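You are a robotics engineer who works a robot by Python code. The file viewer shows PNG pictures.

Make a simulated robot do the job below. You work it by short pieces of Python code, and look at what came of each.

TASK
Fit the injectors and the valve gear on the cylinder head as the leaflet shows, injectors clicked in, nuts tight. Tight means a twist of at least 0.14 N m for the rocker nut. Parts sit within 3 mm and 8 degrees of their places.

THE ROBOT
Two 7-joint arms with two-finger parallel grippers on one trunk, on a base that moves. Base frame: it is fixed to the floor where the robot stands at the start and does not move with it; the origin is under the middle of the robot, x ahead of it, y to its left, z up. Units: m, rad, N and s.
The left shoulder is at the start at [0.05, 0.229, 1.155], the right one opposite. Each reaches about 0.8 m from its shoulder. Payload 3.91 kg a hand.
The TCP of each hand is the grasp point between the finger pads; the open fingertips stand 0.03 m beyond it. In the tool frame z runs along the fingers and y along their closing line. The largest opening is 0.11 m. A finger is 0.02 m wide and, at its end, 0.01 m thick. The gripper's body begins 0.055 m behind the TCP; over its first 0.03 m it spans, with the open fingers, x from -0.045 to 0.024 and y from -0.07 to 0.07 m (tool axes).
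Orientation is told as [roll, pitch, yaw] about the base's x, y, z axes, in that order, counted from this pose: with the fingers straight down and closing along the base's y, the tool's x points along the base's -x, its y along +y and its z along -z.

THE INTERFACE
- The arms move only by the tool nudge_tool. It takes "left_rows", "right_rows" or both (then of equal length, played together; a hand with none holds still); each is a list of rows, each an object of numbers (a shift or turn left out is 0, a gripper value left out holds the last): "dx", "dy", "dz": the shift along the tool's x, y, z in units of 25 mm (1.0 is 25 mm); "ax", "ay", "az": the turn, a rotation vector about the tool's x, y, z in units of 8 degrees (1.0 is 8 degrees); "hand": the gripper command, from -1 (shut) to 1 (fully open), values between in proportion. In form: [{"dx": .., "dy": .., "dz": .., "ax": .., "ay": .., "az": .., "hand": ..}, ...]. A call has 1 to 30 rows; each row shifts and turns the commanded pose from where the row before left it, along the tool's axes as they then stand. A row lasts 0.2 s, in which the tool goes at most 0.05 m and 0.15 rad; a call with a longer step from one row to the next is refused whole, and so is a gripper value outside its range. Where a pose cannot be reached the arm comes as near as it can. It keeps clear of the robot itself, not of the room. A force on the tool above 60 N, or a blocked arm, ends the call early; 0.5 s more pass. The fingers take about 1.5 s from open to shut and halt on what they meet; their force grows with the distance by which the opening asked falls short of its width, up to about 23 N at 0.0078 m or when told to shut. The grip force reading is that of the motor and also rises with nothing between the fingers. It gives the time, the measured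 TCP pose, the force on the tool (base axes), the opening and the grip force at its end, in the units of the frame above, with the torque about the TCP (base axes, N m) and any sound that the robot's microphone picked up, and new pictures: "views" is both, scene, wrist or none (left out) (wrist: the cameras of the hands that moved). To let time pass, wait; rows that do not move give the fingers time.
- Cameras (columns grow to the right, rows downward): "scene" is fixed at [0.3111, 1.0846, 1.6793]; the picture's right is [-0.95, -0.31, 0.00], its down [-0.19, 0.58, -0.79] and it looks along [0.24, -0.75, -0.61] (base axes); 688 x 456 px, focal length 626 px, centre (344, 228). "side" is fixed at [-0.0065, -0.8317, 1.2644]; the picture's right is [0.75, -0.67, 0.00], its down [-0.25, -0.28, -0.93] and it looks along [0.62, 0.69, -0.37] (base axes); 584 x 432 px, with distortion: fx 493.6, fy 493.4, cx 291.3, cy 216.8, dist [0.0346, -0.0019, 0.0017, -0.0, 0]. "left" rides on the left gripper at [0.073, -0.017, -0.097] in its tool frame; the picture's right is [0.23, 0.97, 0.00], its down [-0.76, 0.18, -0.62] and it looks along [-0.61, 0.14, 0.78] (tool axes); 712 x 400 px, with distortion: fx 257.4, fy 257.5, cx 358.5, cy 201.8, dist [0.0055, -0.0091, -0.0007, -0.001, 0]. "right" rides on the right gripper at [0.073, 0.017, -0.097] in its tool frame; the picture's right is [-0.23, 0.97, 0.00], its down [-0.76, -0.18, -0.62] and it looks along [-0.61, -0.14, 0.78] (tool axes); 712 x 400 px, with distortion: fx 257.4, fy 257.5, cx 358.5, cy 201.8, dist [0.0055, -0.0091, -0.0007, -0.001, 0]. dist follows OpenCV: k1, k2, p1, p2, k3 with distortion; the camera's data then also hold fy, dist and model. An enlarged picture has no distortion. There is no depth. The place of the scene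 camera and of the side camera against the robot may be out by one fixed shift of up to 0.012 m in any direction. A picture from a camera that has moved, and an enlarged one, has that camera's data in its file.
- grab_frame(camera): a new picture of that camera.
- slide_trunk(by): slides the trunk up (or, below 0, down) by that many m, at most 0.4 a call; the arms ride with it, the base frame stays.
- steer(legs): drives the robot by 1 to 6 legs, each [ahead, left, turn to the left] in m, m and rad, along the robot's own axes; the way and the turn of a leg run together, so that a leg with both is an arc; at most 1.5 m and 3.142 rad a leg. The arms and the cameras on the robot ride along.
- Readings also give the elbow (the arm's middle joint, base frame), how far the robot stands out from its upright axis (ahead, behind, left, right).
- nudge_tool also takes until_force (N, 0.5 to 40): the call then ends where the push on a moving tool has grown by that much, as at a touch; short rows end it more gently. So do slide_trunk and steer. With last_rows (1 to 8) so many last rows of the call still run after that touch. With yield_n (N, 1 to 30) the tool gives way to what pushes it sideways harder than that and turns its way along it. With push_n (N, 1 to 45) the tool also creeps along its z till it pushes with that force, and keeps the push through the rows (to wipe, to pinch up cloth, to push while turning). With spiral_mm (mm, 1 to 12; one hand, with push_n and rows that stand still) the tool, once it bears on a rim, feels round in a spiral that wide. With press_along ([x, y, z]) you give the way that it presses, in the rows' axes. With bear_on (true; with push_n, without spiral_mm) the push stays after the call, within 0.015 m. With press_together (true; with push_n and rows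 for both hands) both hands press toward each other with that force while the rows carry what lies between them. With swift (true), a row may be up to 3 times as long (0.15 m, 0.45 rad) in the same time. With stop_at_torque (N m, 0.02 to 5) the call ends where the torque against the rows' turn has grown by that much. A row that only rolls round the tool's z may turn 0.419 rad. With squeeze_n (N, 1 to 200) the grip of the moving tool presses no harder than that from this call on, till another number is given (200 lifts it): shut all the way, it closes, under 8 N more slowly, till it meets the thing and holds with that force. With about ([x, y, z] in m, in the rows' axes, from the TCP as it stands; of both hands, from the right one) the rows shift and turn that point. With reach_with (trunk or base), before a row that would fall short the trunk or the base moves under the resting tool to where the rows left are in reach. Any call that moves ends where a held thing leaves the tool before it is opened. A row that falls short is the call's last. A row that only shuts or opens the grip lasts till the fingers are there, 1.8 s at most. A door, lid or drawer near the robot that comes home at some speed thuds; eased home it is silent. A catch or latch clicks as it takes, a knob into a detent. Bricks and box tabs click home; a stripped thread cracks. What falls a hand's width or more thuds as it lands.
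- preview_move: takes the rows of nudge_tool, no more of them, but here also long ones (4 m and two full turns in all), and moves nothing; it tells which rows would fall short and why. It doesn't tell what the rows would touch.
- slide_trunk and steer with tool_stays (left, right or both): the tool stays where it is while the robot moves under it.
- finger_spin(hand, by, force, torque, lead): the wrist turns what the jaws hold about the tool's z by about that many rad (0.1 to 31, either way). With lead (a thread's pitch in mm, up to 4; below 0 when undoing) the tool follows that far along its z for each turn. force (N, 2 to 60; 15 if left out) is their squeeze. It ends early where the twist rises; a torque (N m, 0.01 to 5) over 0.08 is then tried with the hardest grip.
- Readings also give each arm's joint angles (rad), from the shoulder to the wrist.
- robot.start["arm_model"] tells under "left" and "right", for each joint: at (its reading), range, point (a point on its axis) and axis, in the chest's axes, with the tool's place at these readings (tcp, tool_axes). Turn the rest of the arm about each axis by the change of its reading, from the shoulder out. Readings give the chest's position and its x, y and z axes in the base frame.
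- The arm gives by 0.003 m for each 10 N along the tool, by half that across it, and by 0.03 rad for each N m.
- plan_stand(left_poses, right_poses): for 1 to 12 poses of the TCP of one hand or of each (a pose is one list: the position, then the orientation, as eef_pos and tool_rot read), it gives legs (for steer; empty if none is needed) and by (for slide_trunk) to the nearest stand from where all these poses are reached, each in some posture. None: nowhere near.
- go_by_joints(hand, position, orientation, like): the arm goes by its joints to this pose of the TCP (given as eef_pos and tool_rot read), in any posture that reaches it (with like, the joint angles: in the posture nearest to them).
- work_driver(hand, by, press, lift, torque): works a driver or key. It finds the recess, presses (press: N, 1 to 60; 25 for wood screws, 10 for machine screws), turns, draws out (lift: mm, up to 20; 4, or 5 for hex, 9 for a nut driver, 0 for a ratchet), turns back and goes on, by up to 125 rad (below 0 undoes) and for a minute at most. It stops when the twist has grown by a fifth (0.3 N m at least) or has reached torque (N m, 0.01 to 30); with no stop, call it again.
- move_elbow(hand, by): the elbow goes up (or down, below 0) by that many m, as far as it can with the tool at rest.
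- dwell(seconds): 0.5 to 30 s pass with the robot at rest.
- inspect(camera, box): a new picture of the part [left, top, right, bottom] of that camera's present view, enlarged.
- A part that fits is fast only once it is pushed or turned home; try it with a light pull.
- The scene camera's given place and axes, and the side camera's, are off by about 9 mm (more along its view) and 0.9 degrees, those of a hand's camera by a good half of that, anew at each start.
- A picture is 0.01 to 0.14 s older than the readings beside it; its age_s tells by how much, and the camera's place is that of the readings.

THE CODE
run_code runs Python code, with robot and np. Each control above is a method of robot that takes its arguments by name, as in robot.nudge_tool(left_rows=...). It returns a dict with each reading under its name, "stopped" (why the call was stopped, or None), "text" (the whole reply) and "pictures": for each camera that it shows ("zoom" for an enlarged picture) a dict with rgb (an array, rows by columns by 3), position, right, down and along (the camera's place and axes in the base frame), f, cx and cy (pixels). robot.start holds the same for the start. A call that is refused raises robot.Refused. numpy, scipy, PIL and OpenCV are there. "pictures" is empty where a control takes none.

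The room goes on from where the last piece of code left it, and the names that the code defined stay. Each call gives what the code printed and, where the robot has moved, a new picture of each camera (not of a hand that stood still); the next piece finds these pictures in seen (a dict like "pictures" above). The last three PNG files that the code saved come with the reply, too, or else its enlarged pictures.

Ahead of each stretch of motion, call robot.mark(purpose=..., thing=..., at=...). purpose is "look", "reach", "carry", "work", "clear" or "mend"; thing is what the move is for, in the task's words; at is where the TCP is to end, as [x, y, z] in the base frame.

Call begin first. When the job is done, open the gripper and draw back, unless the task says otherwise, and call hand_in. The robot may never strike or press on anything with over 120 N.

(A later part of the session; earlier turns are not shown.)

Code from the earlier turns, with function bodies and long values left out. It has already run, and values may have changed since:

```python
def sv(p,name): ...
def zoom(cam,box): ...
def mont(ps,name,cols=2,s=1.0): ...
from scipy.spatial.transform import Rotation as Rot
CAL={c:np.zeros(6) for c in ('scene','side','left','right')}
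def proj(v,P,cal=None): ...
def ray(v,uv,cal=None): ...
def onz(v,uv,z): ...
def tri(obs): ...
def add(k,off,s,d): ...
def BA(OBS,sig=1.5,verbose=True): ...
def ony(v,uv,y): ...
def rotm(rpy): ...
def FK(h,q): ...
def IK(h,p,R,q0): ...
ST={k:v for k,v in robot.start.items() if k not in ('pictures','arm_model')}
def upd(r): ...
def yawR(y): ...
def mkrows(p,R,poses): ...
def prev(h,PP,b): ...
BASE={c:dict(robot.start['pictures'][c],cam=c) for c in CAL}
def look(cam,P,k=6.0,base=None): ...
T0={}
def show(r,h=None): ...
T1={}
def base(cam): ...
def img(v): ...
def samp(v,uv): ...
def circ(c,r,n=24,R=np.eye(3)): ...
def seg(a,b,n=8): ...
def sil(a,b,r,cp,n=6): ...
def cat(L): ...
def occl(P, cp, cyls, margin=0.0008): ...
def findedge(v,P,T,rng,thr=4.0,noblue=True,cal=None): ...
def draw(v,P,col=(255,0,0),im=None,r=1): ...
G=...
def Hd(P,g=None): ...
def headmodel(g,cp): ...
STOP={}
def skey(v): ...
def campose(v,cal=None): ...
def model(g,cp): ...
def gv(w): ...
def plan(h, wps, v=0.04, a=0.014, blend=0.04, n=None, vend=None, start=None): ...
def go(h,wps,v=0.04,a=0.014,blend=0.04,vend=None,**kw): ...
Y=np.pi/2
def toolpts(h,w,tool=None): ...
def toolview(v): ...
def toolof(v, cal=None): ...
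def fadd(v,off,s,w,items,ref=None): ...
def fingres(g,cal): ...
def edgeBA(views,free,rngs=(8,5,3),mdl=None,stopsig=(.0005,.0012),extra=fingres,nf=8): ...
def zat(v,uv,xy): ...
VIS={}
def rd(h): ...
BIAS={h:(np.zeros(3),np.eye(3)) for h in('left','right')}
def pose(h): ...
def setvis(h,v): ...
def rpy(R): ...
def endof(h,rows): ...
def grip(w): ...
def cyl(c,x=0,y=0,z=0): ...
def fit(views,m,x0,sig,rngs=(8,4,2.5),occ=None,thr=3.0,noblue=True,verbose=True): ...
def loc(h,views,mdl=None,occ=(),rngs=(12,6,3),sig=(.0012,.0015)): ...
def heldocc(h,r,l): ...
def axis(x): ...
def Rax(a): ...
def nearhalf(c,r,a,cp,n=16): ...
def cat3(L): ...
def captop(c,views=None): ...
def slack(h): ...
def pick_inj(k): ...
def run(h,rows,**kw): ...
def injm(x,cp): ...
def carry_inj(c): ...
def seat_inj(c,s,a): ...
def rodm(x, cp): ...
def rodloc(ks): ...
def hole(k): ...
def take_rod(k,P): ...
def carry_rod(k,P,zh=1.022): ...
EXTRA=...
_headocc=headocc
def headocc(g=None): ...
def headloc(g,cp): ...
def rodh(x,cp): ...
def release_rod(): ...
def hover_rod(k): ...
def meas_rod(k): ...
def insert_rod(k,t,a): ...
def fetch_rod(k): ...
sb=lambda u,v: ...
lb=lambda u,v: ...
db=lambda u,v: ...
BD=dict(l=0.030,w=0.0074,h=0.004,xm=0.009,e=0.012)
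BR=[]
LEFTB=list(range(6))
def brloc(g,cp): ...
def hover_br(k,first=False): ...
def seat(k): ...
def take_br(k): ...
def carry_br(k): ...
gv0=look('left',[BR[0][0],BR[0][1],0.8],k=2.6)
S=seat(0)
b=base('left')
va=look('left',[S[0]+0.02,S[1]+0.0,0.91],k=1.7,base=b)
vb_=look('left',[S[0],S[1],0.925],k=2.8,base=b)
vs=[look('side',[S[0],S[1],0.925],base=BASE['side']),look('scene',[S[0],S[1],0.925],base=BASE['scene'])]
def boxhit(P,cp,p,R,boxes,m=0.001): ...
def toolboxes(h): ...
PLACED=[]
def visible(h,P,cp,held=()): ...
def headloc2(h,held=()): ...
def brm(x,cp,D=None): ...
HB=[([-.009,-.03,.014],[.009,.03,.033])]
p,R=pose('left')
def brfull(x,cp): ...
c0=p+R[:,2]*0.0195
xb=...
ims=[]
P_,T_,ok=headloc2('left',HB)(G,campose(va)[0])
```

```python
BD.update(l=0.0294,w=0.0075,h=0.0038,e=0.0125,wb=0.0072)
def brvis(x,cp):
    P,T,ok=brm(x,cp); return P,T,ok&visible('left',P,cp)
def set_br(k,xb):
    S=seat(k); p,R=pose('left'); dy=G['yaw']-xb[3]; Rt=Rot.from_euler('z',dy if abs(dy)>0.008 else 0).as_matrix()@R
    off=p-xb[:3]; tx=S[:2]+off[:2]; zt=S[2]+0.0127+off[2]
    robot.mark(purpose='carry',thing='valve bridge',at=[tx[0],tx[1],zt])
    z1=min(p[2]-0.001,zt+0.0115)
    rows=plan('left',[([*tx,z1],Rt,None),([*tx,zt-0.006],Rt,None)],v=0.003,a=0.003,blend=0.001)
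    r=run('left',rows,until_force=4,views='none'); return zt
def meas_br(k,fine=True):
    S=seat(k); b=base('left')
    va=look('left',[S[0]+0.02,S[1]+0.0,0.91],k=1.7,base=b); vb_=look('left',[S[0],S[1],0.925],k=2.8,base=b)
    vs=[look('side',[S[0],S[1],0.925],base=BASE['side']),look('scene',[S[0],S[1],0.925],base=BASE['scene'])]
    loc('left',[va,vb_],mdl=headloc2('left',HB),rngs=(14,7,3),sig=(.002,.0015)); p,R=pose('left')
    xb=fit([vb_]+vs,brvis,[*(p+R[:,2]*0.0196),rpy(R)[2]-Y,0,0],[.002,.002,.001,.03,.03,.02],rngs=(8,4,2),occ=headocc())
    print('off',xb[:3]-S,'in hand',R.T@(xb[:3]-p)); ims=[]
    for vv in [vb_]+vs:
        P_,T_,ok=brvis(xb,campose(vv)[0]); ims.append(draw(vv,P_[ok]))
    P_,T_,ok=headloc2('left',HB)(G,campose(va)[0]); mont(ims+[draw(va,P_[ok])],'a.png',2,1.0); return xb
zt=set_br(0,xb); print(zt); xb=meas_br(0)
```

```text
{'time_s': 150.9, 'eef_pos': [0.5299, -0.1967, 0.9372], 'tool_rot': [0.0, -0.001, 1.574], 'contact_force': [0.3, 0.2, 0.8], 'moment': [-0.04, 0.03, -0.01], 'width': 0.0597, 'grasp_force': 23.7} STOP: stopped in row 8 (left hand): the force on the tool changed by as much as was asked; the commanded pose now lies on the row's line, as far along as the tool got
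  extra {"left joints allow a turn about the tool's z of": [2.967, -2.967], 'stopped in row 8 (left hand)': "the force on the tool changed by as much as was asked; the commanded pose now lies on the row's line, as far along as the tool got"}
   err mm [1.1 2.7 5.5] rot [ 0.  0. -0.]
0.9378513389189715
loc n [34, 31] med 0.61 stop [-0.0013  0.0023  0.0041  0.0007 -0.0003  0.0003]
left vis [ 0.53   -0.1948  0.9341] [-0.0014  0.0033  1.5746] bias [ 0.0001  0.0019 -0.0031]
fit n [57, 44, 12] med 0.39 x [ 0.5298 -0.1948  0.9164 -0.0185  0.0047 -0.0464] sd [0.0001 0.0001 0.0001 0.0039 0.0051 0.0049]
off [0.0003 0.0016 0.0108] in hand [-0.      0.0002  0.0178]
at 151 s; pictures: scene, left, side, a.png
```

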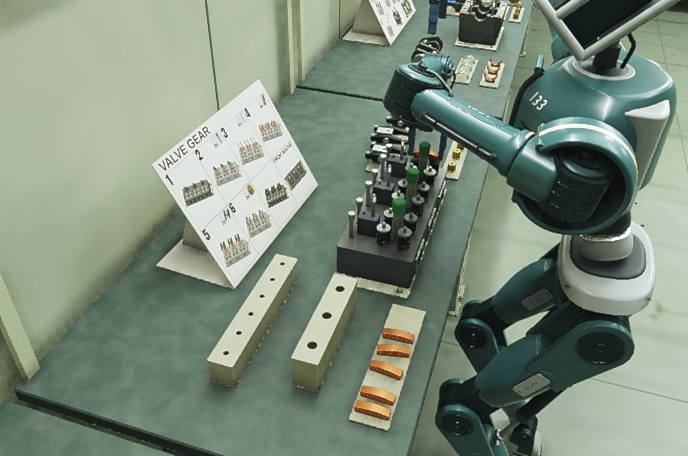

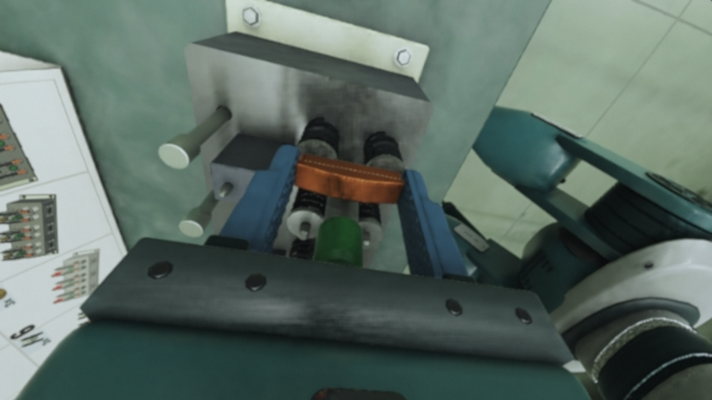

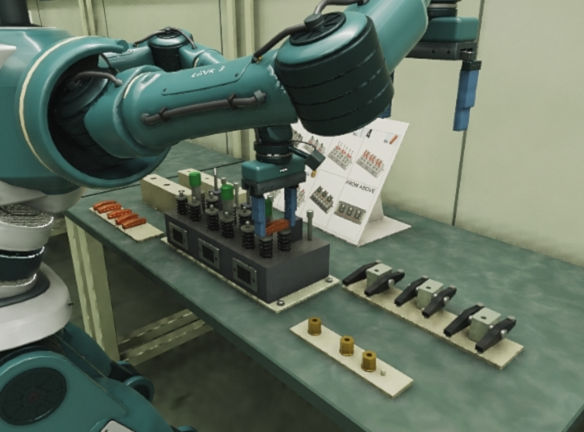

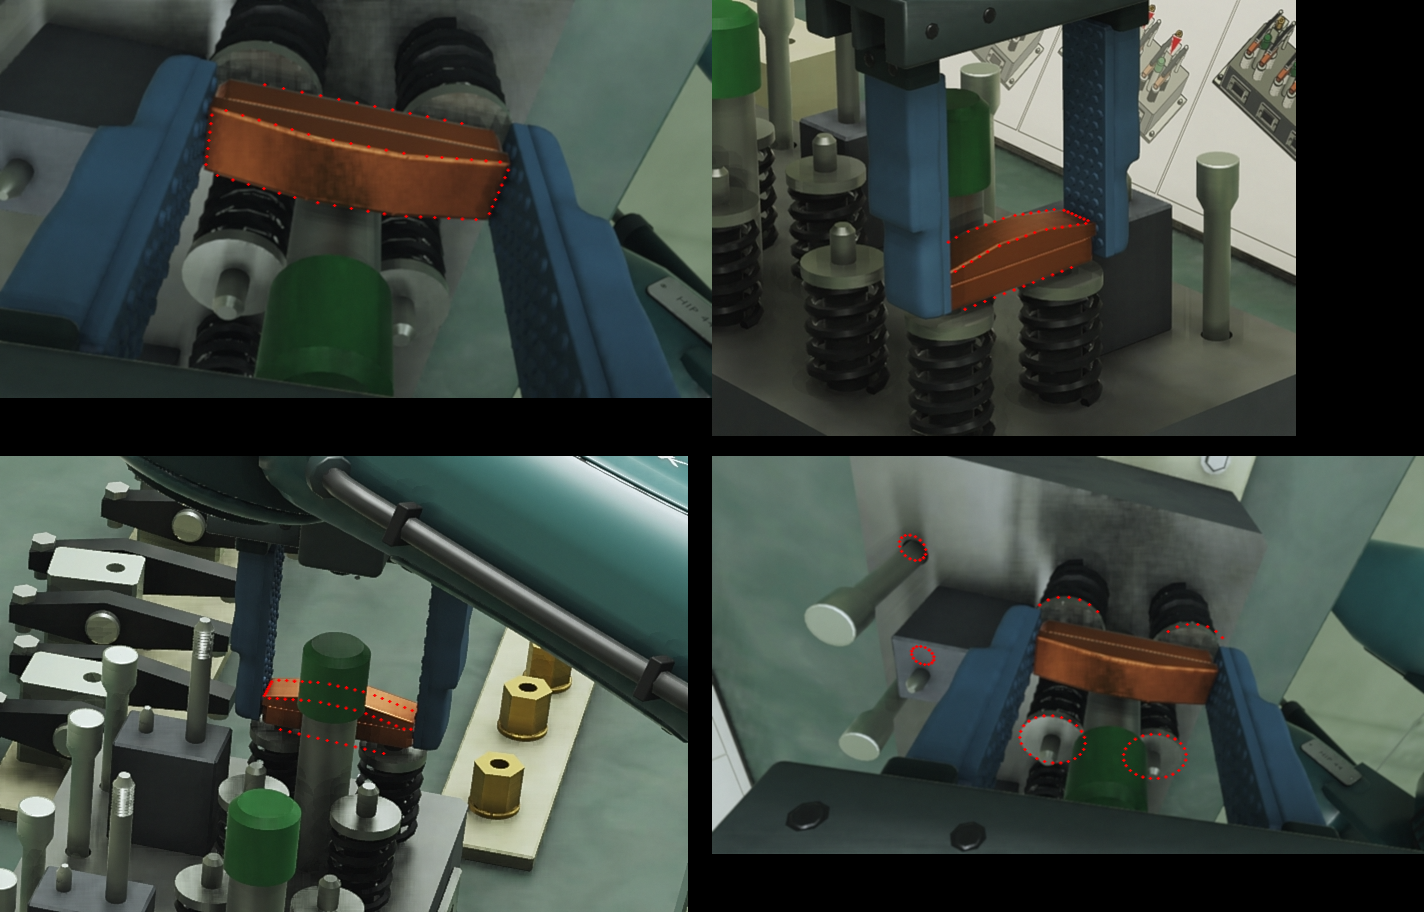

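```python
def outl(x,cp):
    xf,xb_,ye,p0,p1,pw,pz=x; L=[]
    L+=[seg(Hd([xf,-ye,0]),Hd([xf,ye,0]),40),seg(Hd([xb_,-ye,0]),Hd([xb_,ye,0]),40),seg(Hd([xf,-ye,0]),Hd([xb_,-ye,0]),16),seg(Hd([xf,ye,0]),Hd([xb_,ye,0]),16)]
    for c in range(3):
        for s in(-1,1): L.append(seg(cyl(c,p0,s*pw,pz),cyl(c,p1,s*pw,pz),6))
        for q in(p0,p1): L.append(seg(cyl(c,q,-pw,pz),cyl(c,q,pw,pz),5))
    return cat(L)
vv=[T1['left','c2'],T1['left','c1'],T1['right','c0'],T1['right','c1'],T1['right','c2'],T0['right','c0'],T0['right','c1'],T0['scene','c0'],T0['scene','c2'],T0['side','c0'],T0['side','c2']]
OUT=fit(vv,outl,[-0.05,0.108,0.185,0.041,0.079,0.012,0.045],[.003]*7,rngs=(14,7,3),occ=[o for o in _headocc() if o[2]!=0.017])
mont([draw(v,outl(OUT,None)[0]) for v in (vv[0],vv[2],vv[8],vv[9])],'b.png',2,1.0)
vs=[look('side',S+[0,0,0.01],base=BASE['side']),look('scene',S+[0,0,0.01],base=BASE['scene'])]
STOP.pop(skey(look('left',S)),None); BIAS['left']=(np.zeros(3),np.eye(3)); VIS.pop('left',None)
xb=fit(vs,brvis,[*(S+[0,0,0.0127]),0,0,0],[.001,.001,.002,.01,.02,.02],rngs=(5,3,2),occ=headocc()); print(xb[:3]-S)
mont([draw(v,brm(xb,campose(v)[0])[0]) for v in vs],'a.png',2,1.2)
```

```text
fit n [67, 74, 73, 86, 50, 41, 31, 76, 112, 61, 44] med 0.17 x [-0.05    0.1099  0.1848  0.0399  0.0814  0.0139  0.0439] sd [0.     0.     0.0001 0.0001 0.0001 0.0001 0.0001]
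fit n [48, 32] med 0.24 x [ 0.5298 -0.1964  0.9177  0.0002 -0.0074 -0.0047] sd [0.0002 0.0001 0.0001 0.0051 0.0084 0.0034]
[0.0003 0.     0.0121]
at 151 s; pictures: b.png, a.png
```

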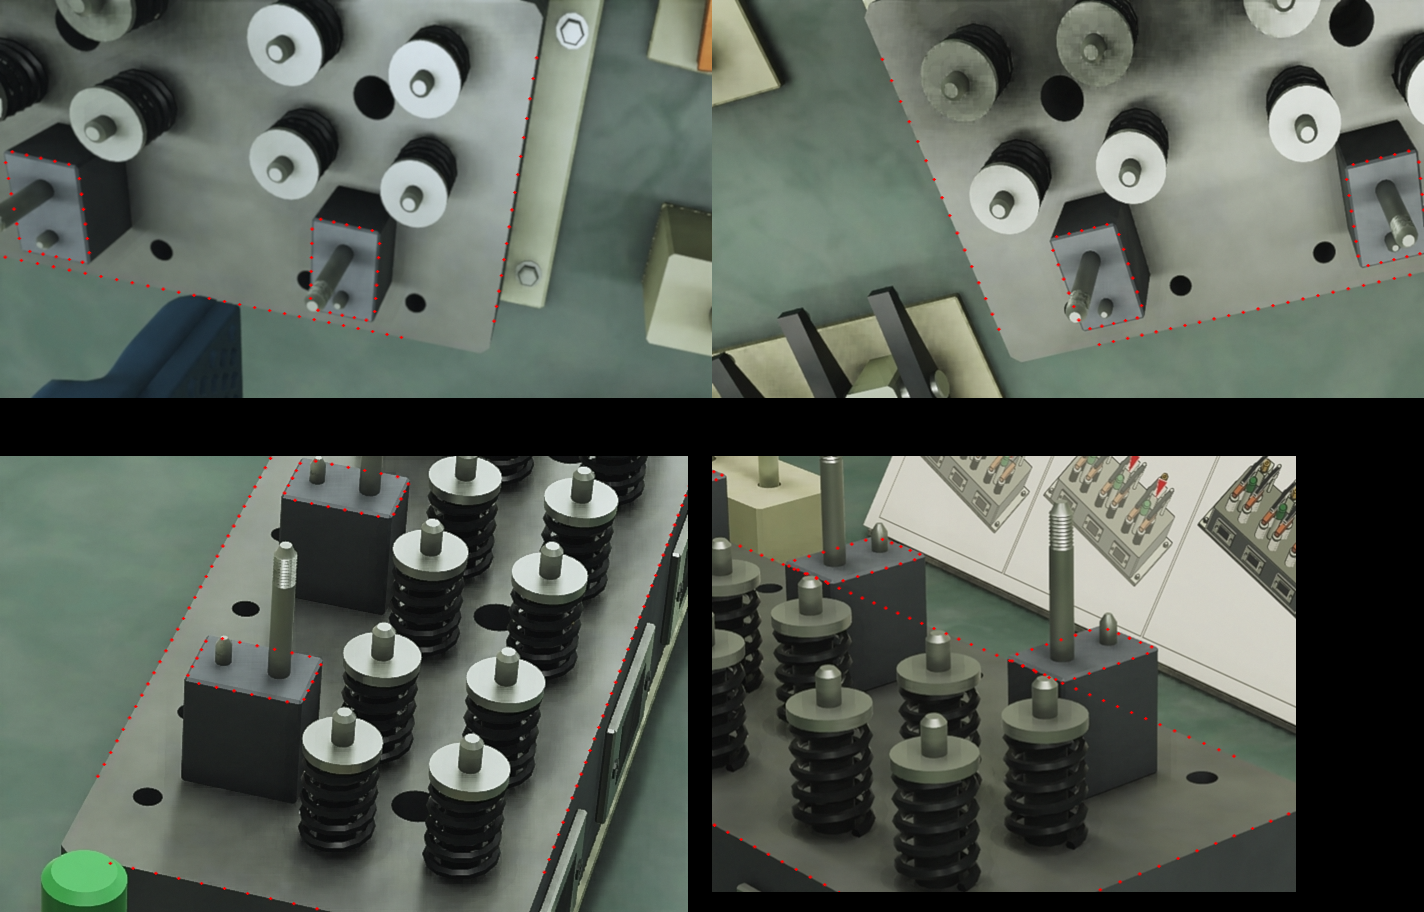

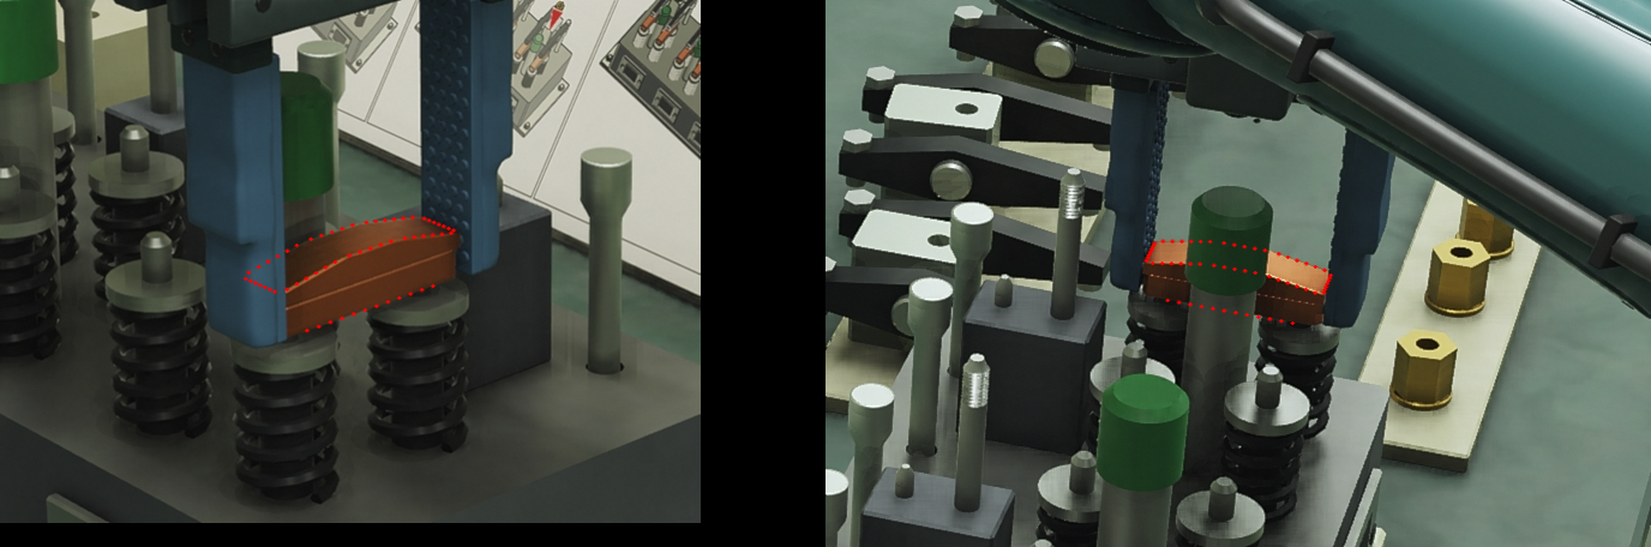

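```python
_headloc=headloc
def headloc(g,cp):
    L=[]
    for c in range(3):
        for a_ in(-1,1):
            for b_ in(-1,1): L.append(circ(cyl(c,a_*g['vx'],b_*g['vy'],g['rz']),g['rr'],28))
            L.append(circ(cyl(c,g['hx'],a_*g['hy'],0.062),0.0066,10))
        L.append(circ(cyl(c,0,0,0.097),0.01,20)); L.append(circ(cyl(c,0.052,0,0.098),0.002,8))
    xf,xb_,ye=OUT[:3]
    for a_,b_,n in (([xf,-ye,0],[xf,ye,0],60),([xb_,-ye,0],[xb_,ye,0],60),([xf,-ye,0],[xb_,-ye,0],24),([xf,ye,0],[xb_,ye,0],24)):
        a_,b_=Hd(a_),Hd(b_); d=b_-a_; L.append(seg(a_-0.12*d,b_+0.12*d,n))
    P,T=outl(OUT,cp); L.append((P[112:],T[112:]))
    return cat(L)
def headocc(g=None): return [(o[0],o[1],0.0125 if o[2]==0.017 else o[2],o[3],o[4]-(0.001 if o[2]==0.017 else 0)) for o in _headocc(g)]+EXTRA
def gradscore(v,P,T,cal):
    u=proj(v,P,cal); t=proj(v,P+T*1e-4,cal)-u; t/=np.linalg.norm(t,axis=1)[:,None]+1e-12; n=np.c_[-t[:,1],t[:,0]]
    H,W=v['rgb'].shape[:2]; ins=(u[:,0]>2)&(u[:,0]<W-3)&(u[:,1]>2)&(u[:,1]<H-3)
    g=np.linalg.norm(samp(v,u+1.3*n)-samp(v,u-1.3*n),axis=1); return (np.sqrt(np.minimum(g,60))*ins).sum()
def coarse(views,mdl,occ=(),span=0.004):
    campose(views[0]); k=views[0]['key']; D=[]
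    for v in views:
        cp=campose(v)[0];o=mdl(G,cp);P,T=o[:2]; ok=~occl(P,cp,headocc()+list(occ)); 
        if len(o)>2: ok&=o[2]
        u=proj(v,P); H,W=v['rgb'].shape[:2]; ok&=(u[:,0]>15)&(u[:,0]<W-15)&(u[:,1]>15)&(u[:,1]<H-15)&((P-cp)@campose(v)[1][:,2]>0.02)
        if ok.any(): D.append((v,P[ok],T[ok]))
    best=(-1,None)
    for dz in(-0.0015,0,0.0015):
        for dx in np.arange(-span,span+1e-6,0.0005):
            for dy in np.arange(-span,span+1e-6,0.0005):
                cal=dict(CAL); cal[k]=np.array([dx,dy+0.001,dz,0,0,0]); s=sum(gradscore(v,P,T,cal) for v,P,T in D)
                if s>best[0]: best=(s,cal[k])
    STOP[k]=best[1]
def loc2(h,views,mdl,occ=()):
    coarse(views,mdl,occ); loc(h,views,mdl=mdl,occ=occ,rngs=(5,3,2.5),sig=(.002,.0015))
def meas_br(k):
    S=seat(k); b=base('left')
    va=look('left',[S[0]+0.02,S[1]+0.0,0.91],k=1.7,base=b); vb_=look('left',[S[0],S[1],0.925],k=2.8,base=b)
    vs=[look('side',[S[0],S[1],0.925],base=BASE['side']),look('scene',[S[0],S[1],0.925],base=BASE['scene'])]
    loc2('left',[va,vb_],headloc2('left',HB)); p,R=pose('left')
    xb=fit([vb_]+vs,brvis,[*(p+R[:,2]*0.0196),rpy(R)[2]-Y,0,0],[.002,.002,.001,.02,.02,.01],rngs=(8,4,2),occ=headocc())
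    print('off',xb[:3]-S,'in hand',R.T@(xb[:3]-p)); ims=[]
    for vv in [vb_]+vs:
        P_,T_,ok=brvis(xb,campose(vv)[0]); ims.append(draw(vv,P_[ok]))
    P_,T_,ok=headloc2('left',HB)(G,campose(va)[0]); ok&=~occl(P_,campose(va)[0],headocc()); mont(ims+[draw(va,P_[ok])],'a.png',2,1.0); return xb
def release_br(k):
    p,R=pose('left'); robot.mark(purpose='clear',thing='valve bridge',at=[p[0],p[1],1.0])
    run('left',grip(0.072),views='none'); PLACED.append((seat(k),np.eye(3),[([-.03,-.0075,0],[.03,.0075,.016])]))
def carry_br(k):
    S=seat(k); p,R=pose('left'); Rt=Rot.from_euler('z',Y+G['yaw']-rpy(R)[2]).as_matrix()@R
    robot.mark(purpose='carry',thing='valve bridge',at=[S[0],S[1],0.9379])
    top=1.012 if k<5 else 0.975
    if k<5: wps=[([p[0],p[1],0.87],None,None),([p[0]+0.015,max(0.17,min(0.2,p[1])),top],Rt,None),([S[0],S[1],top],Rt,None),([S[0],S[1],0.9565],Rt,None)]; bl=[0.03,0.05,0.018]
    else: wps=[([p[0],p[1],0.87],None,None),([S[0]-0.03,0.24,top],Rt,None),([S[0],S[1],top],Rt,None),([S[0],S[1],0.9565],Rt,None)]; bl=[0.03,0.05,0.015]
    rows=plan('left',wps,blend=bl,v=0.042,a=0.010)
    t=robot.preview_move(left_rows=rows)['text']; assert 'every row' in t,t
    return run('left',rows,views='none')
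def fetch_br(k):
    release_br(k-1); hover_br(k); take_br(k); carry_br(k); return meas_br(k)
xb=fetch_br(1)
```

```text
{'time_s': 151.5, 'eef_pos': [0.5299, -0.1967, 0.9371], 'tool_rot': [0.0, -0.001, 1.574], 'contact_force': [-0.4, 1.1, 0.0], 'moment': [-0.01, 0.01, 0.0], 'width': 0.0717, 'grasp_force': 0.0} STOP: None
  extra {'left_mean force': [-0.23, -0.06, -0.04], 'right_mean force': [0.08, 0.21, -0.06], "left joints allow a turn about the tool's z of": [2.967, -2.967]}
   err mm [ 0.   0.  -0.1] rot [0. 0. 0.]
{'time_s': 155.8, 'eef_pos': [0.4693, 0.2706, 0.8525], 'tool_rot': [0.003, 0.0, 1.611], 'contact_force': [-0.4, -1.0, 0.1], 'moment': [0.0, 0.01, 0.01], 'width': 0.0775, 'grasp_force': 0.0} STOP: None
  extra {"left joints allow a turn about the tool's z of": [2.618, -3.316]}
   err mm [ 0.  -2.5  0.5] rot [-0.     0.003  0.002]
loc n [179] med 0.39 stop [-0.0005 -0.      0.0014  0.0004 -0.0002 -0.0004]
left vis [0.4696 0.2698 0.8514] [0.0006 0.0005 1.6123] bias [ 0.0003 -0.0008 -0.0011]
{'time_s': 157.8, 'eef_pos': [0.4704, 0.274, 0.8184], 'tool_rot': [0.001, 0.0, 1.6], 'contact_force': [0.8, 0.3, -0.5], 'moment': [-0.02, 0.06, -0.01], 'width': 0.0596, 'grasp_force': 22.9} STOP: None
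  extra {'left_mean force': [-0.42, -0.17, 0.03], 'right_mean force': [-0.04, -0.33, 0.16], "left joints allow a turn about the tool's z of": [2.618, -3.316]}
   err mm [ 1.4  0.  -2. ] rot [ 0.    -0.002 -0.007]
{'time_s': 162.0, 'eef_pos': [0.5284, -0.1434, 0.9545], 'tool_rot': [-0.003, 0.0, 1.569], 'contact_force': [0.0, 0.6, -0.8], 'moment': [-0.01, -0.03, 0.0], 'width': 0.0596, 'grasp_force': 23.5} STOP: None
  extra {"left joints allow a turn about the tool's z of": [2.967, -3.142]}
   err mm [-0.8  0.2 -3.1] rot [ 0.    -0.006 -0.   ]
loc n [133, 86] med 0.18 stop [ 0.      0.0009  0.0004  0.0012  0.0024 -0.001 ]
left vis [ 0.5286 -0.1435  0.9555] [-0.0026  0.0025  1.5708] bias [ 0.0002 -0.0001  0.001 ]
fit n [38, 19, 53] med 0.37 x [ 0.5287 -0.1449  0.9366  0.0029 -0.0079 -0.0101] sd [0.0001 0.0001 0.0001 0.0032 0.0072 0.0035]
off [-0.0008 -0.0005  0.031 ] in hand [ 0.0014 -0.0001  0.0189]
at 162 s; pictures: scene, left, side, b.png, a.png
```

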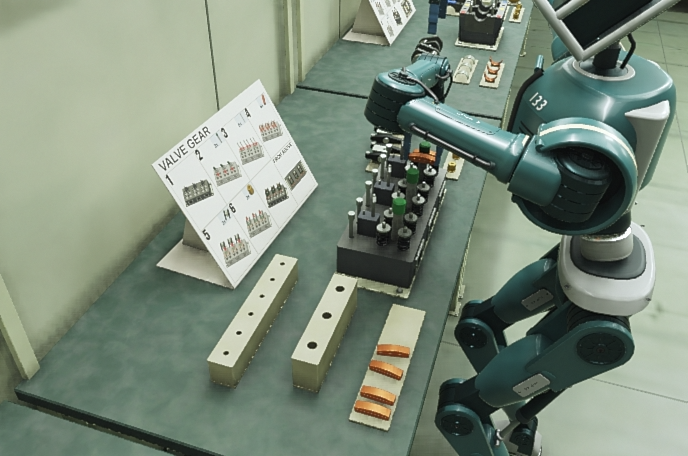

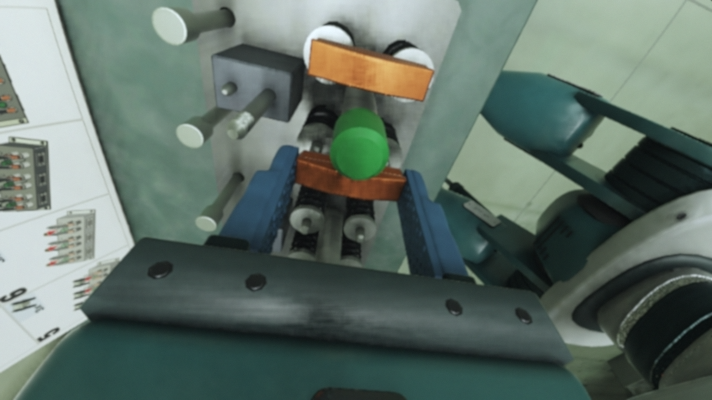

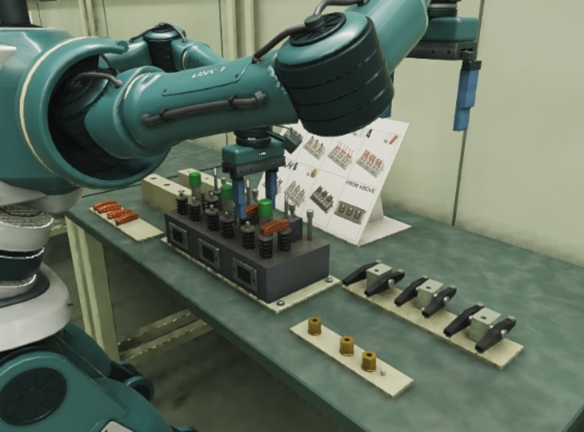

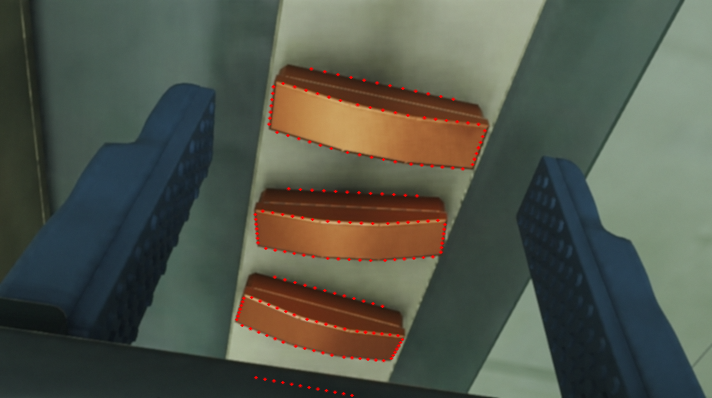

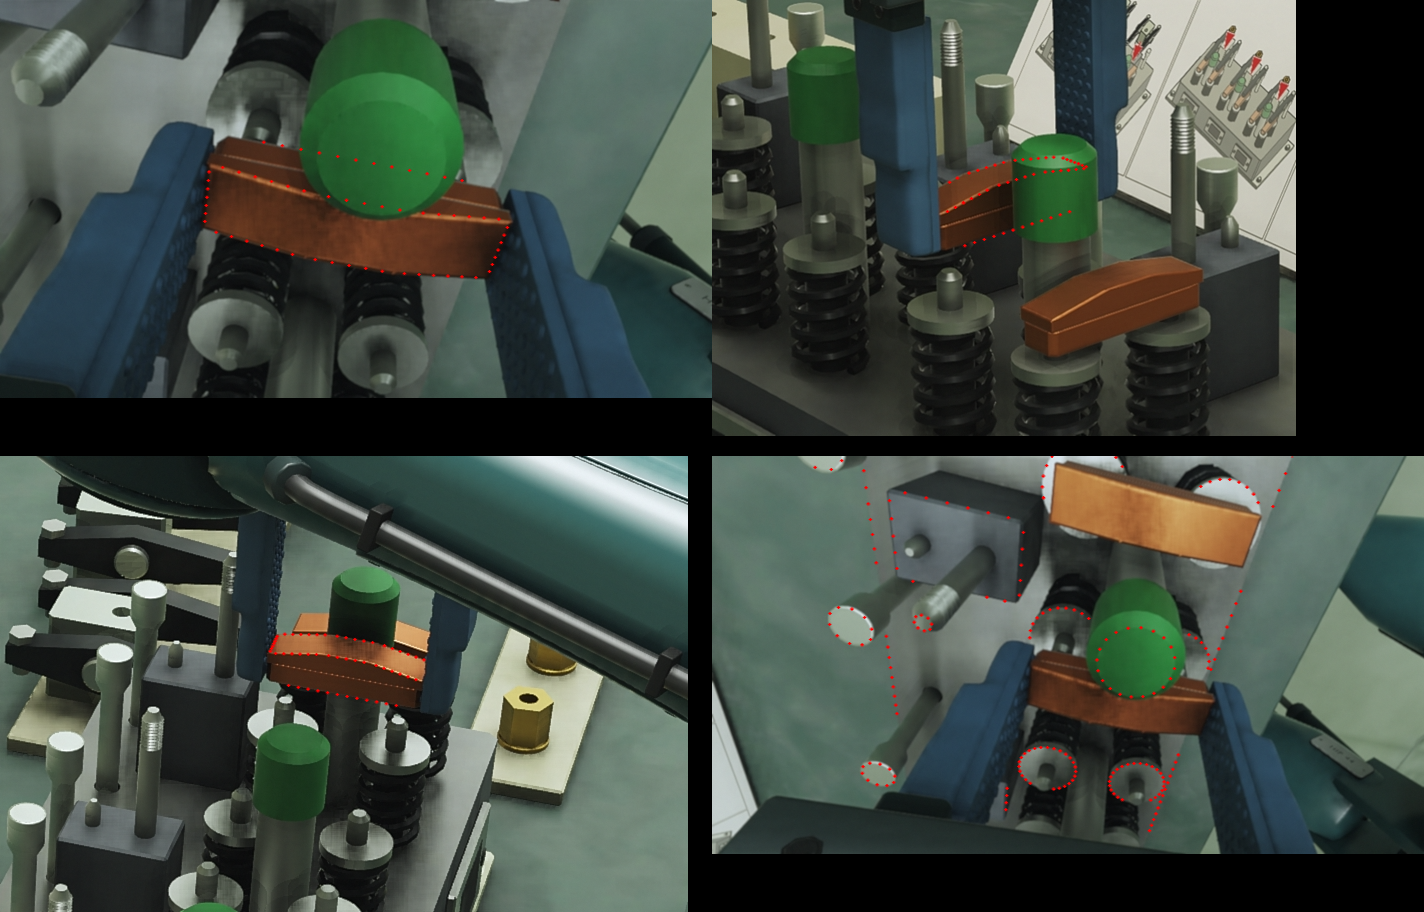

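```python
def check_br(k):
    S=seat(k); vs=[look('side',S+[0,0,0.01],base=BASE['side']),look('scene',S+[0,0,0.01],base=BASE['scene'])]
    xb=fit(vs,brvis,[*(S+[0,0,0.0121]),0,0,0],[.001,.001,.002,.01,.02,.02],rngs=(5,3,2),occ=headocc()); print('seat',k,xb[:3]-S-[0,0,0.012])
    mont([draw(v,brm(xb,campose(v)[0])[0]) for v in vs],'c.png',2,1.0); return xb
def place_br(k,xb):
    zt=set_br(k,xb); dz=pose('left')[0][2]-zt; print('depth err',dz); x=check_br(k)
    return abs(dz)<0.0025 and ST['stopped'] is not None and np.abs(x[:3]-seat(k)-[0,0,0.012]).max()<0.0013
ok=place_br(1,xb); print(ok)
if ok: xb=fetch_br(2)
```

```text
{'time_s': 164.3, 'eef_pos': [0.5286, -0.1423, 0.9359], 'tool_rot': [-0.001, 0.0, 1.569], 'contact_force': [0.1, -0.5, 0.8], 'moment': [0.02, 0.03, -0.04], 'width': 0.0596, 'grasp_force': 23.3} STOP: stopped in row 9 (left hand): the force on the tool changed by as much as was asked; the commanded pose now lies on the row's line, as far along as the tool got
  extra {"left joints allow a turn about the tool's z of": [2.967, -2.967], 'stopped in row 9 (left hand)': "the force on the tool changed by as much as was asked; the commanded pose now lies on the row's line, as far along as the tool got"}
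   err mm [-0.6  0.6  5.7] rot [ 0.     0.002 -0.   ]
depth err -0.0002695734863586985
fit n [20, 47] med 0.21 x [ 0.5292 -0.144   0.9175  0.0043 -0.0076 -0.0088] sd [0.0002 0.0001 0.0001 0.0072 0.0085 0.0061]
seat 1 [-0.0004  0.0004 -0.0001]
True
{'time_s': 164.9, 'eef_pos': [0.5286, -0.1423, 0.9358], 'tool_rot': [-0.001, 0.0, 1.569], 'contact_force': [0.4, 0.1, 0.3], 'moment': [0.04, -0.02, -0.01], 'width': 0.0719, 'grasp_force': 0.1} STOP: None
  extra {'left_mean force': [0.06, -0.14, 0.23], 'right_mean force': [-0.16, -0.01, 0.07], "left joints allow a turn about the tool's z of": [2.967, -2.967]}
   err mm [ 0.   0.  -0.1] rot [0. 0. 0.]
{'time_s': 169.0, 'eef_pos': [0.4721, 0.3137, 0.8505], 'tool_rot': [-0.003, -0.001, 1.762], 'contact_force': [-0.5, -0.2, -0.5], 'moment': [-0.02, 0.04, 0.02], 'width': 0.0778, 'grasp_force': 0.1} STOP: None
  extra {"left joints allow a turn about the tool's z of": [2.443, -3.316]}
   err mm [ 4.   1.5 -0.5] rot [-0.001 -0.002 -0.004]
loc n [181] med 0.38 stop [ 0.0005  0.0003 -0.0005  0.0001  0.0004 -0.0003]
left vis [0.471  0.3132 0.8511] [-0.0041 -0.0009  1.763 ] bias [-0.0011 -0.0005  0.0006]
{'time_s': 171.1, 'eef_pos': [0.4681, 0.3114, 0.8202], 'tool_rot': [-0.003, -0.001, 1.762], 'contact_force': [-0.2, 1.0, 1.2], 'moment': [0.03, -0.05, 0.02], 'width': 0.0599, 'grasp_force': 22.4} STOP: None
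  extra {'left_mean force': [-0.03, -0.04, 0.18], 'right_mean force': [0.01, -0.02, -0.02], "left joints allow a turn about the tool's z of": [2.618, -3.316]}
   err mm [-1.3 -1.3  1.5] rot [-0.    -0.    -0.005]
{'time_s': 175.1, 'eef_pos': [0.5293, -0.0772, 0.9572], 'tool_rot': [0.003, 0.001, 1.575], 'contact_force': [0.2, 0.1, -0.4], 'moment': [0.03, -0.03, -0.01], 'width': 0.0599, 'grasp_force': 22.2} STOP: None
  extra {"left joints allow a turn about the tool's z of": [3.142, -3.491]}
   err mm [-1.4 -1.1  1.3] rot [-0.002  0.006  0.006]
loc n [112, 57] med 0.28 stop [ 0.0007  0.0009 -0.0001 -0.0006  0.0011 -0.0019]
left vis [ 0.5285 -0.0772  0.9569] [0.0047 0.0016 1.5741] bias [-0.0008 -0.     -0.0003]
fit n [58, 48, 30] med 0.47 x [ 0.5285 -0.076   0.9369  0.0007 -0.0005  0.0007] sd [0.0001 0.0001 0.0001 0.0031 0.0055 0.0033]
off [-0.001   0.0006  0.0314] in hand [-0.0012 -0.0001  0.02  ]
at 175 s; pictures: scene, left, side, c.png, b.png, a.png
```

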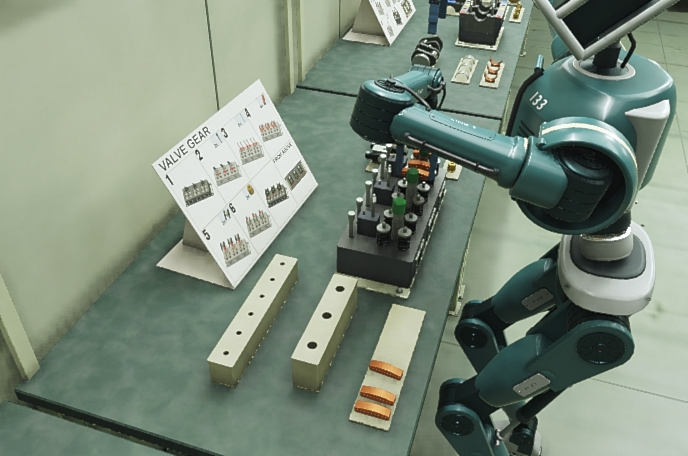

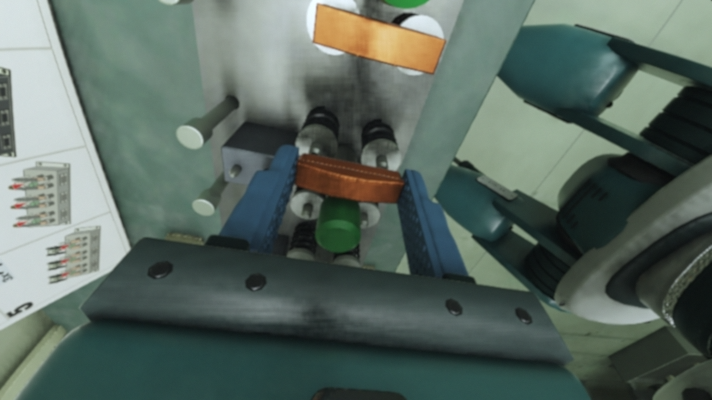

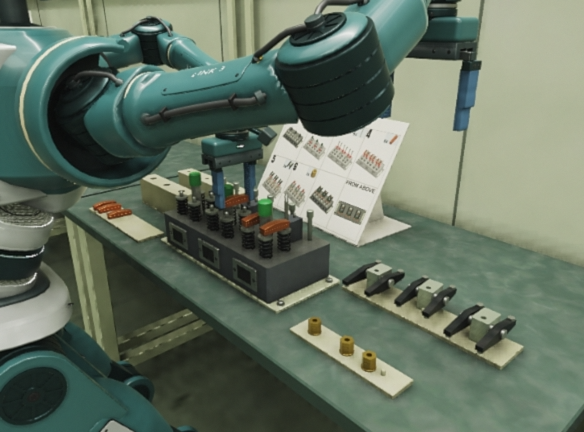

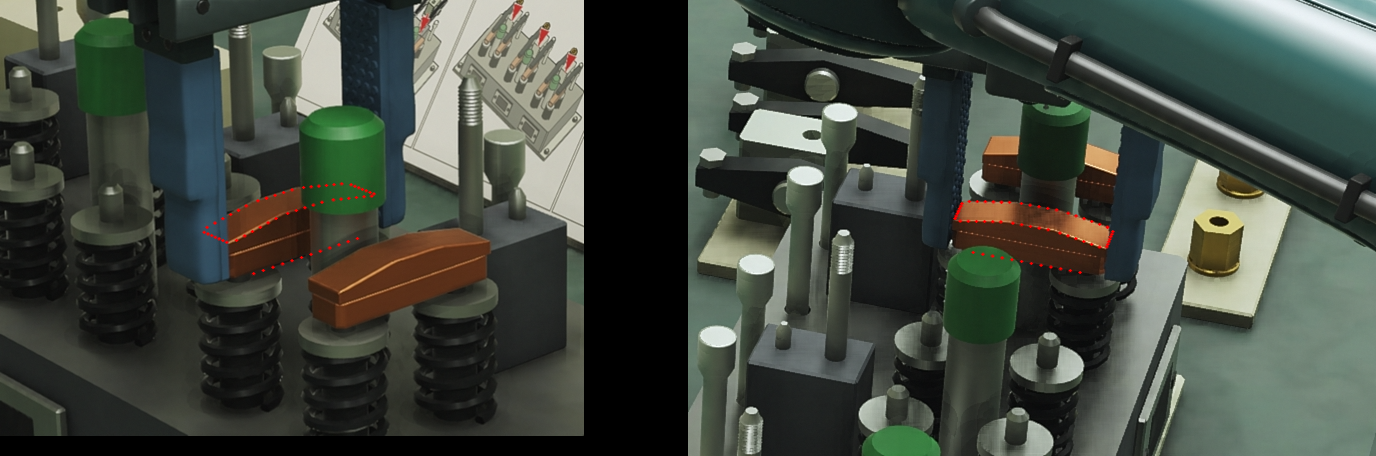

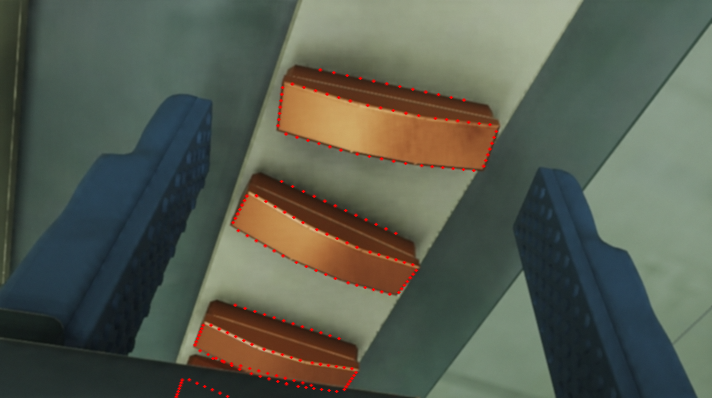

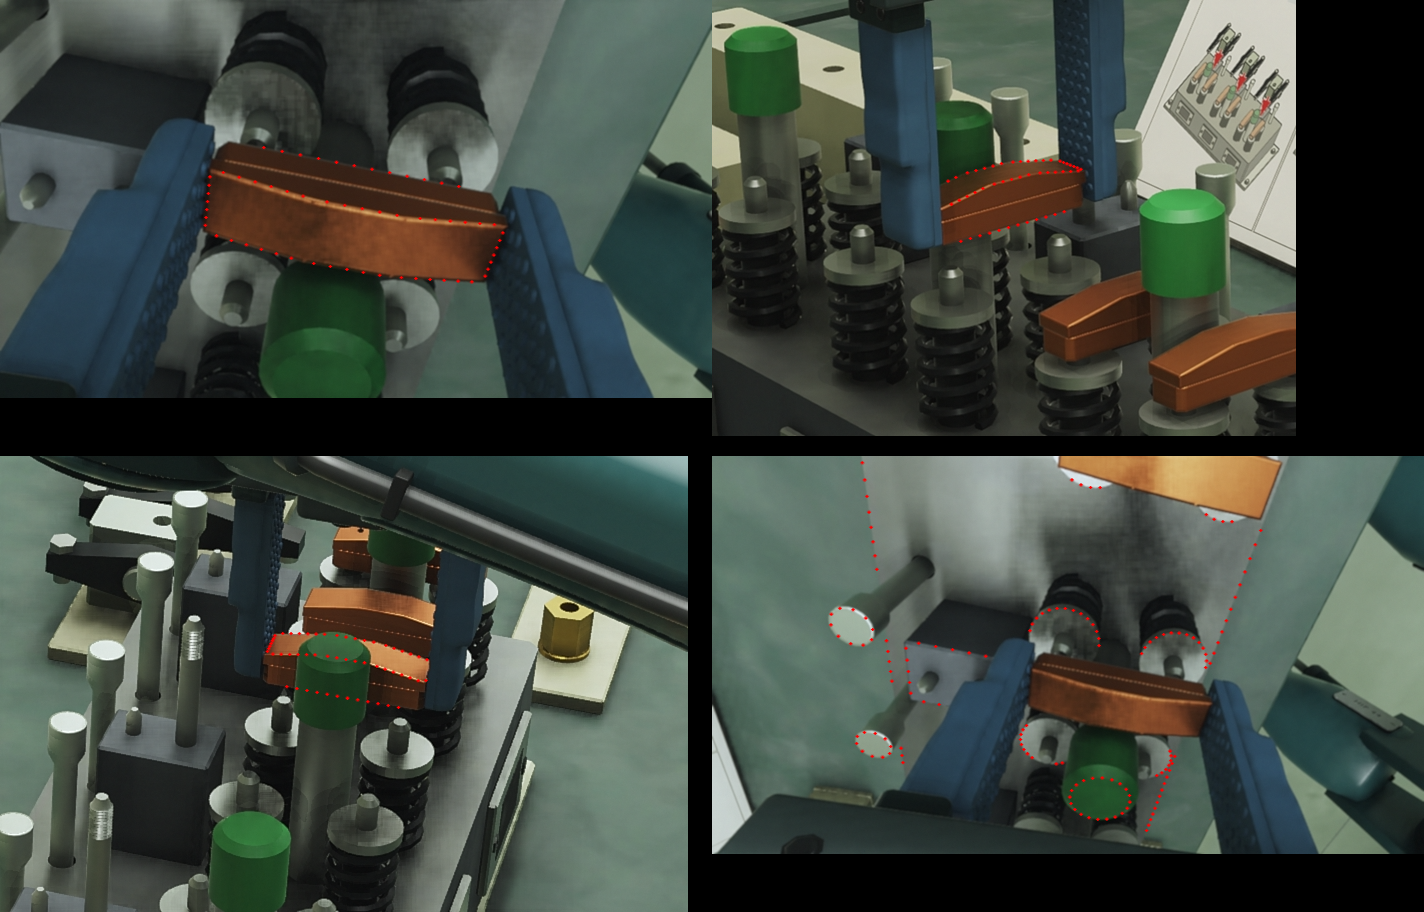

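```python
ok=place_br(2,xb); print(ok)
if ok: xb=fetch_br(3)
```

```text
{'time_s': 177.6, 'eef_pos': [0.5305, -0.0768, 0.937], 'tool_rot': [0.003, 0.0, 1.575], 'contact_force': [0.5, -0.1, 0.4], 'moment': [-0.01, -0.02, -0.03], 'width': 0.0599, 'grasp_force': 23.2} STOP: stopped in row 10 (left hand): the force on the tool changed by as much as was asked; the commanded pose now lies on the row's line, as far along as the tool got
  extra {"left joints allow a turn about the tool's z of": [2.967, -2.967], 'stopped in row 10 (left hand)': "the force on the tool changed by as much as was asked; the commanded pose now lies on the row's line, as far along as the tool got"}
   err mm [0.2 1.  4.5] rot [ 0.001  0.    -0.   ]
depth err -0.0015390557921118875
fit n [47, 32] med 0.15 x [ 0.53   -0.0761  0.9178  0.0027 -0.0193  0.0038] sd [0.0001 0.0001 0.0001 0.0049 0.0079 0.0033]
seat 2 [0.0004 0.0005 0.0003]
True
{'time_s': 178.1, 'eef_pos': [0.5305, -0.0767, 0.937], 'tool_rot': [0.003, 0.0, 1.575], 'contact_force': [0.1, -0.5, -0.4], 'moment': [0.0, 0.01, 0.01], 'width': 0.0719, 'grasp_force': 0.1} STOP: None
  extra {'left_mean force': [0.37, 0.26, 0.39], 'right_mean force': [-0.21, 0.0, 0.1], "left joints allow a turn about the tool's z of": [2.967, -2.967]}
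   err mm [0.  0.1 0. ] rot [0. 0. 0.]
{'time_s': 182.1, 'eef_pos': [0.4724, 0.3581, 0.8525], 'tool_rot': [-0.004, 0.002, 1.462], 'contact_force': [-0.2, 0.2, -0.6], 'moment': [-0.02, -0.03, 0.03], 'width': 0.078, 'grasp_force': 0.1} STOP: None
  extra {"left joints allow a turn about the tool's z of": [1.92, -3.84]}
   err mm [ 2.6 -0.3  0.2] rot [-0.003 -0.002 -0.005]
loc n [177] med 0.38 stop [-0.      0.0007 -0.0014 -0.0015 -0.0004 -0.0007]
left vis [0.4723 0.3568 0.8534] [-0.0033  0.0015  1.462 ] bias [-0.0001 -0.0013  0.0009]
{'time_s': 184.3, 'eef_pos': [0.4687, 0.3599, 0.8188], 'tool_rot': [-0.004, 0.002, 1.462], 'contact_force': [0.2, -0.2, -0.1], 'moment': [0.01, -0.01, 0.02], 'width': 0.0599, 'grasp_force': 23.0} STOP: None
  extra {'left_mean force': [-0.22, -0.05, -0.1], 'right_mean force': [-0.06, 0.07, -0.23], "left joints allow a turn about the tool's z of": [2.094, -3.84]}
   err mm [-0.4  0.2  0.4] rot [ 0.    -0.    -0.004]
{'time_s': 188.1, 'eef_pos': [0.53, -0.0235, 0.9559], 'tool_rot': [-0.005, -0.004, 1.57], 'contact_force': [-0.1, -0.3, -1.2], 'moment': [0.01, 0.02, 0.0], 'width': 0.0599, 'grasp_force': 22.6} STOP: None
  extra {"left joints allow a turn about the tool's z of": [2.967, -2.967]}
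   err mm [ 0.3 -0.2  0.3] rot [ 0.006 -0.001 -0.   ]
loc n [166, 95] med 0.2 stop [0.001  0.0003 0.0003 0.0013 0.0022 0.0002]
left vis [ 0.5299 -0.0241  0.9561] [-0.0047 -0.0016  1.5705] bias [-0.0001 -0.0006  0.0002]
fit n [44, 16, 53] med 0.36 x [ 0.5302 -0.024   0.9365 -0.0012  0.0032 -0.0062] sd [0.0001 0.0001 0.0001 0.003  0.0068 0.0033]
off [0.0006 0.0006 0.0309] in hand [-0.     -0.0001  0.0196]
at 188 s; pictures: scene, left, side, c.png, b.png, a.png
```

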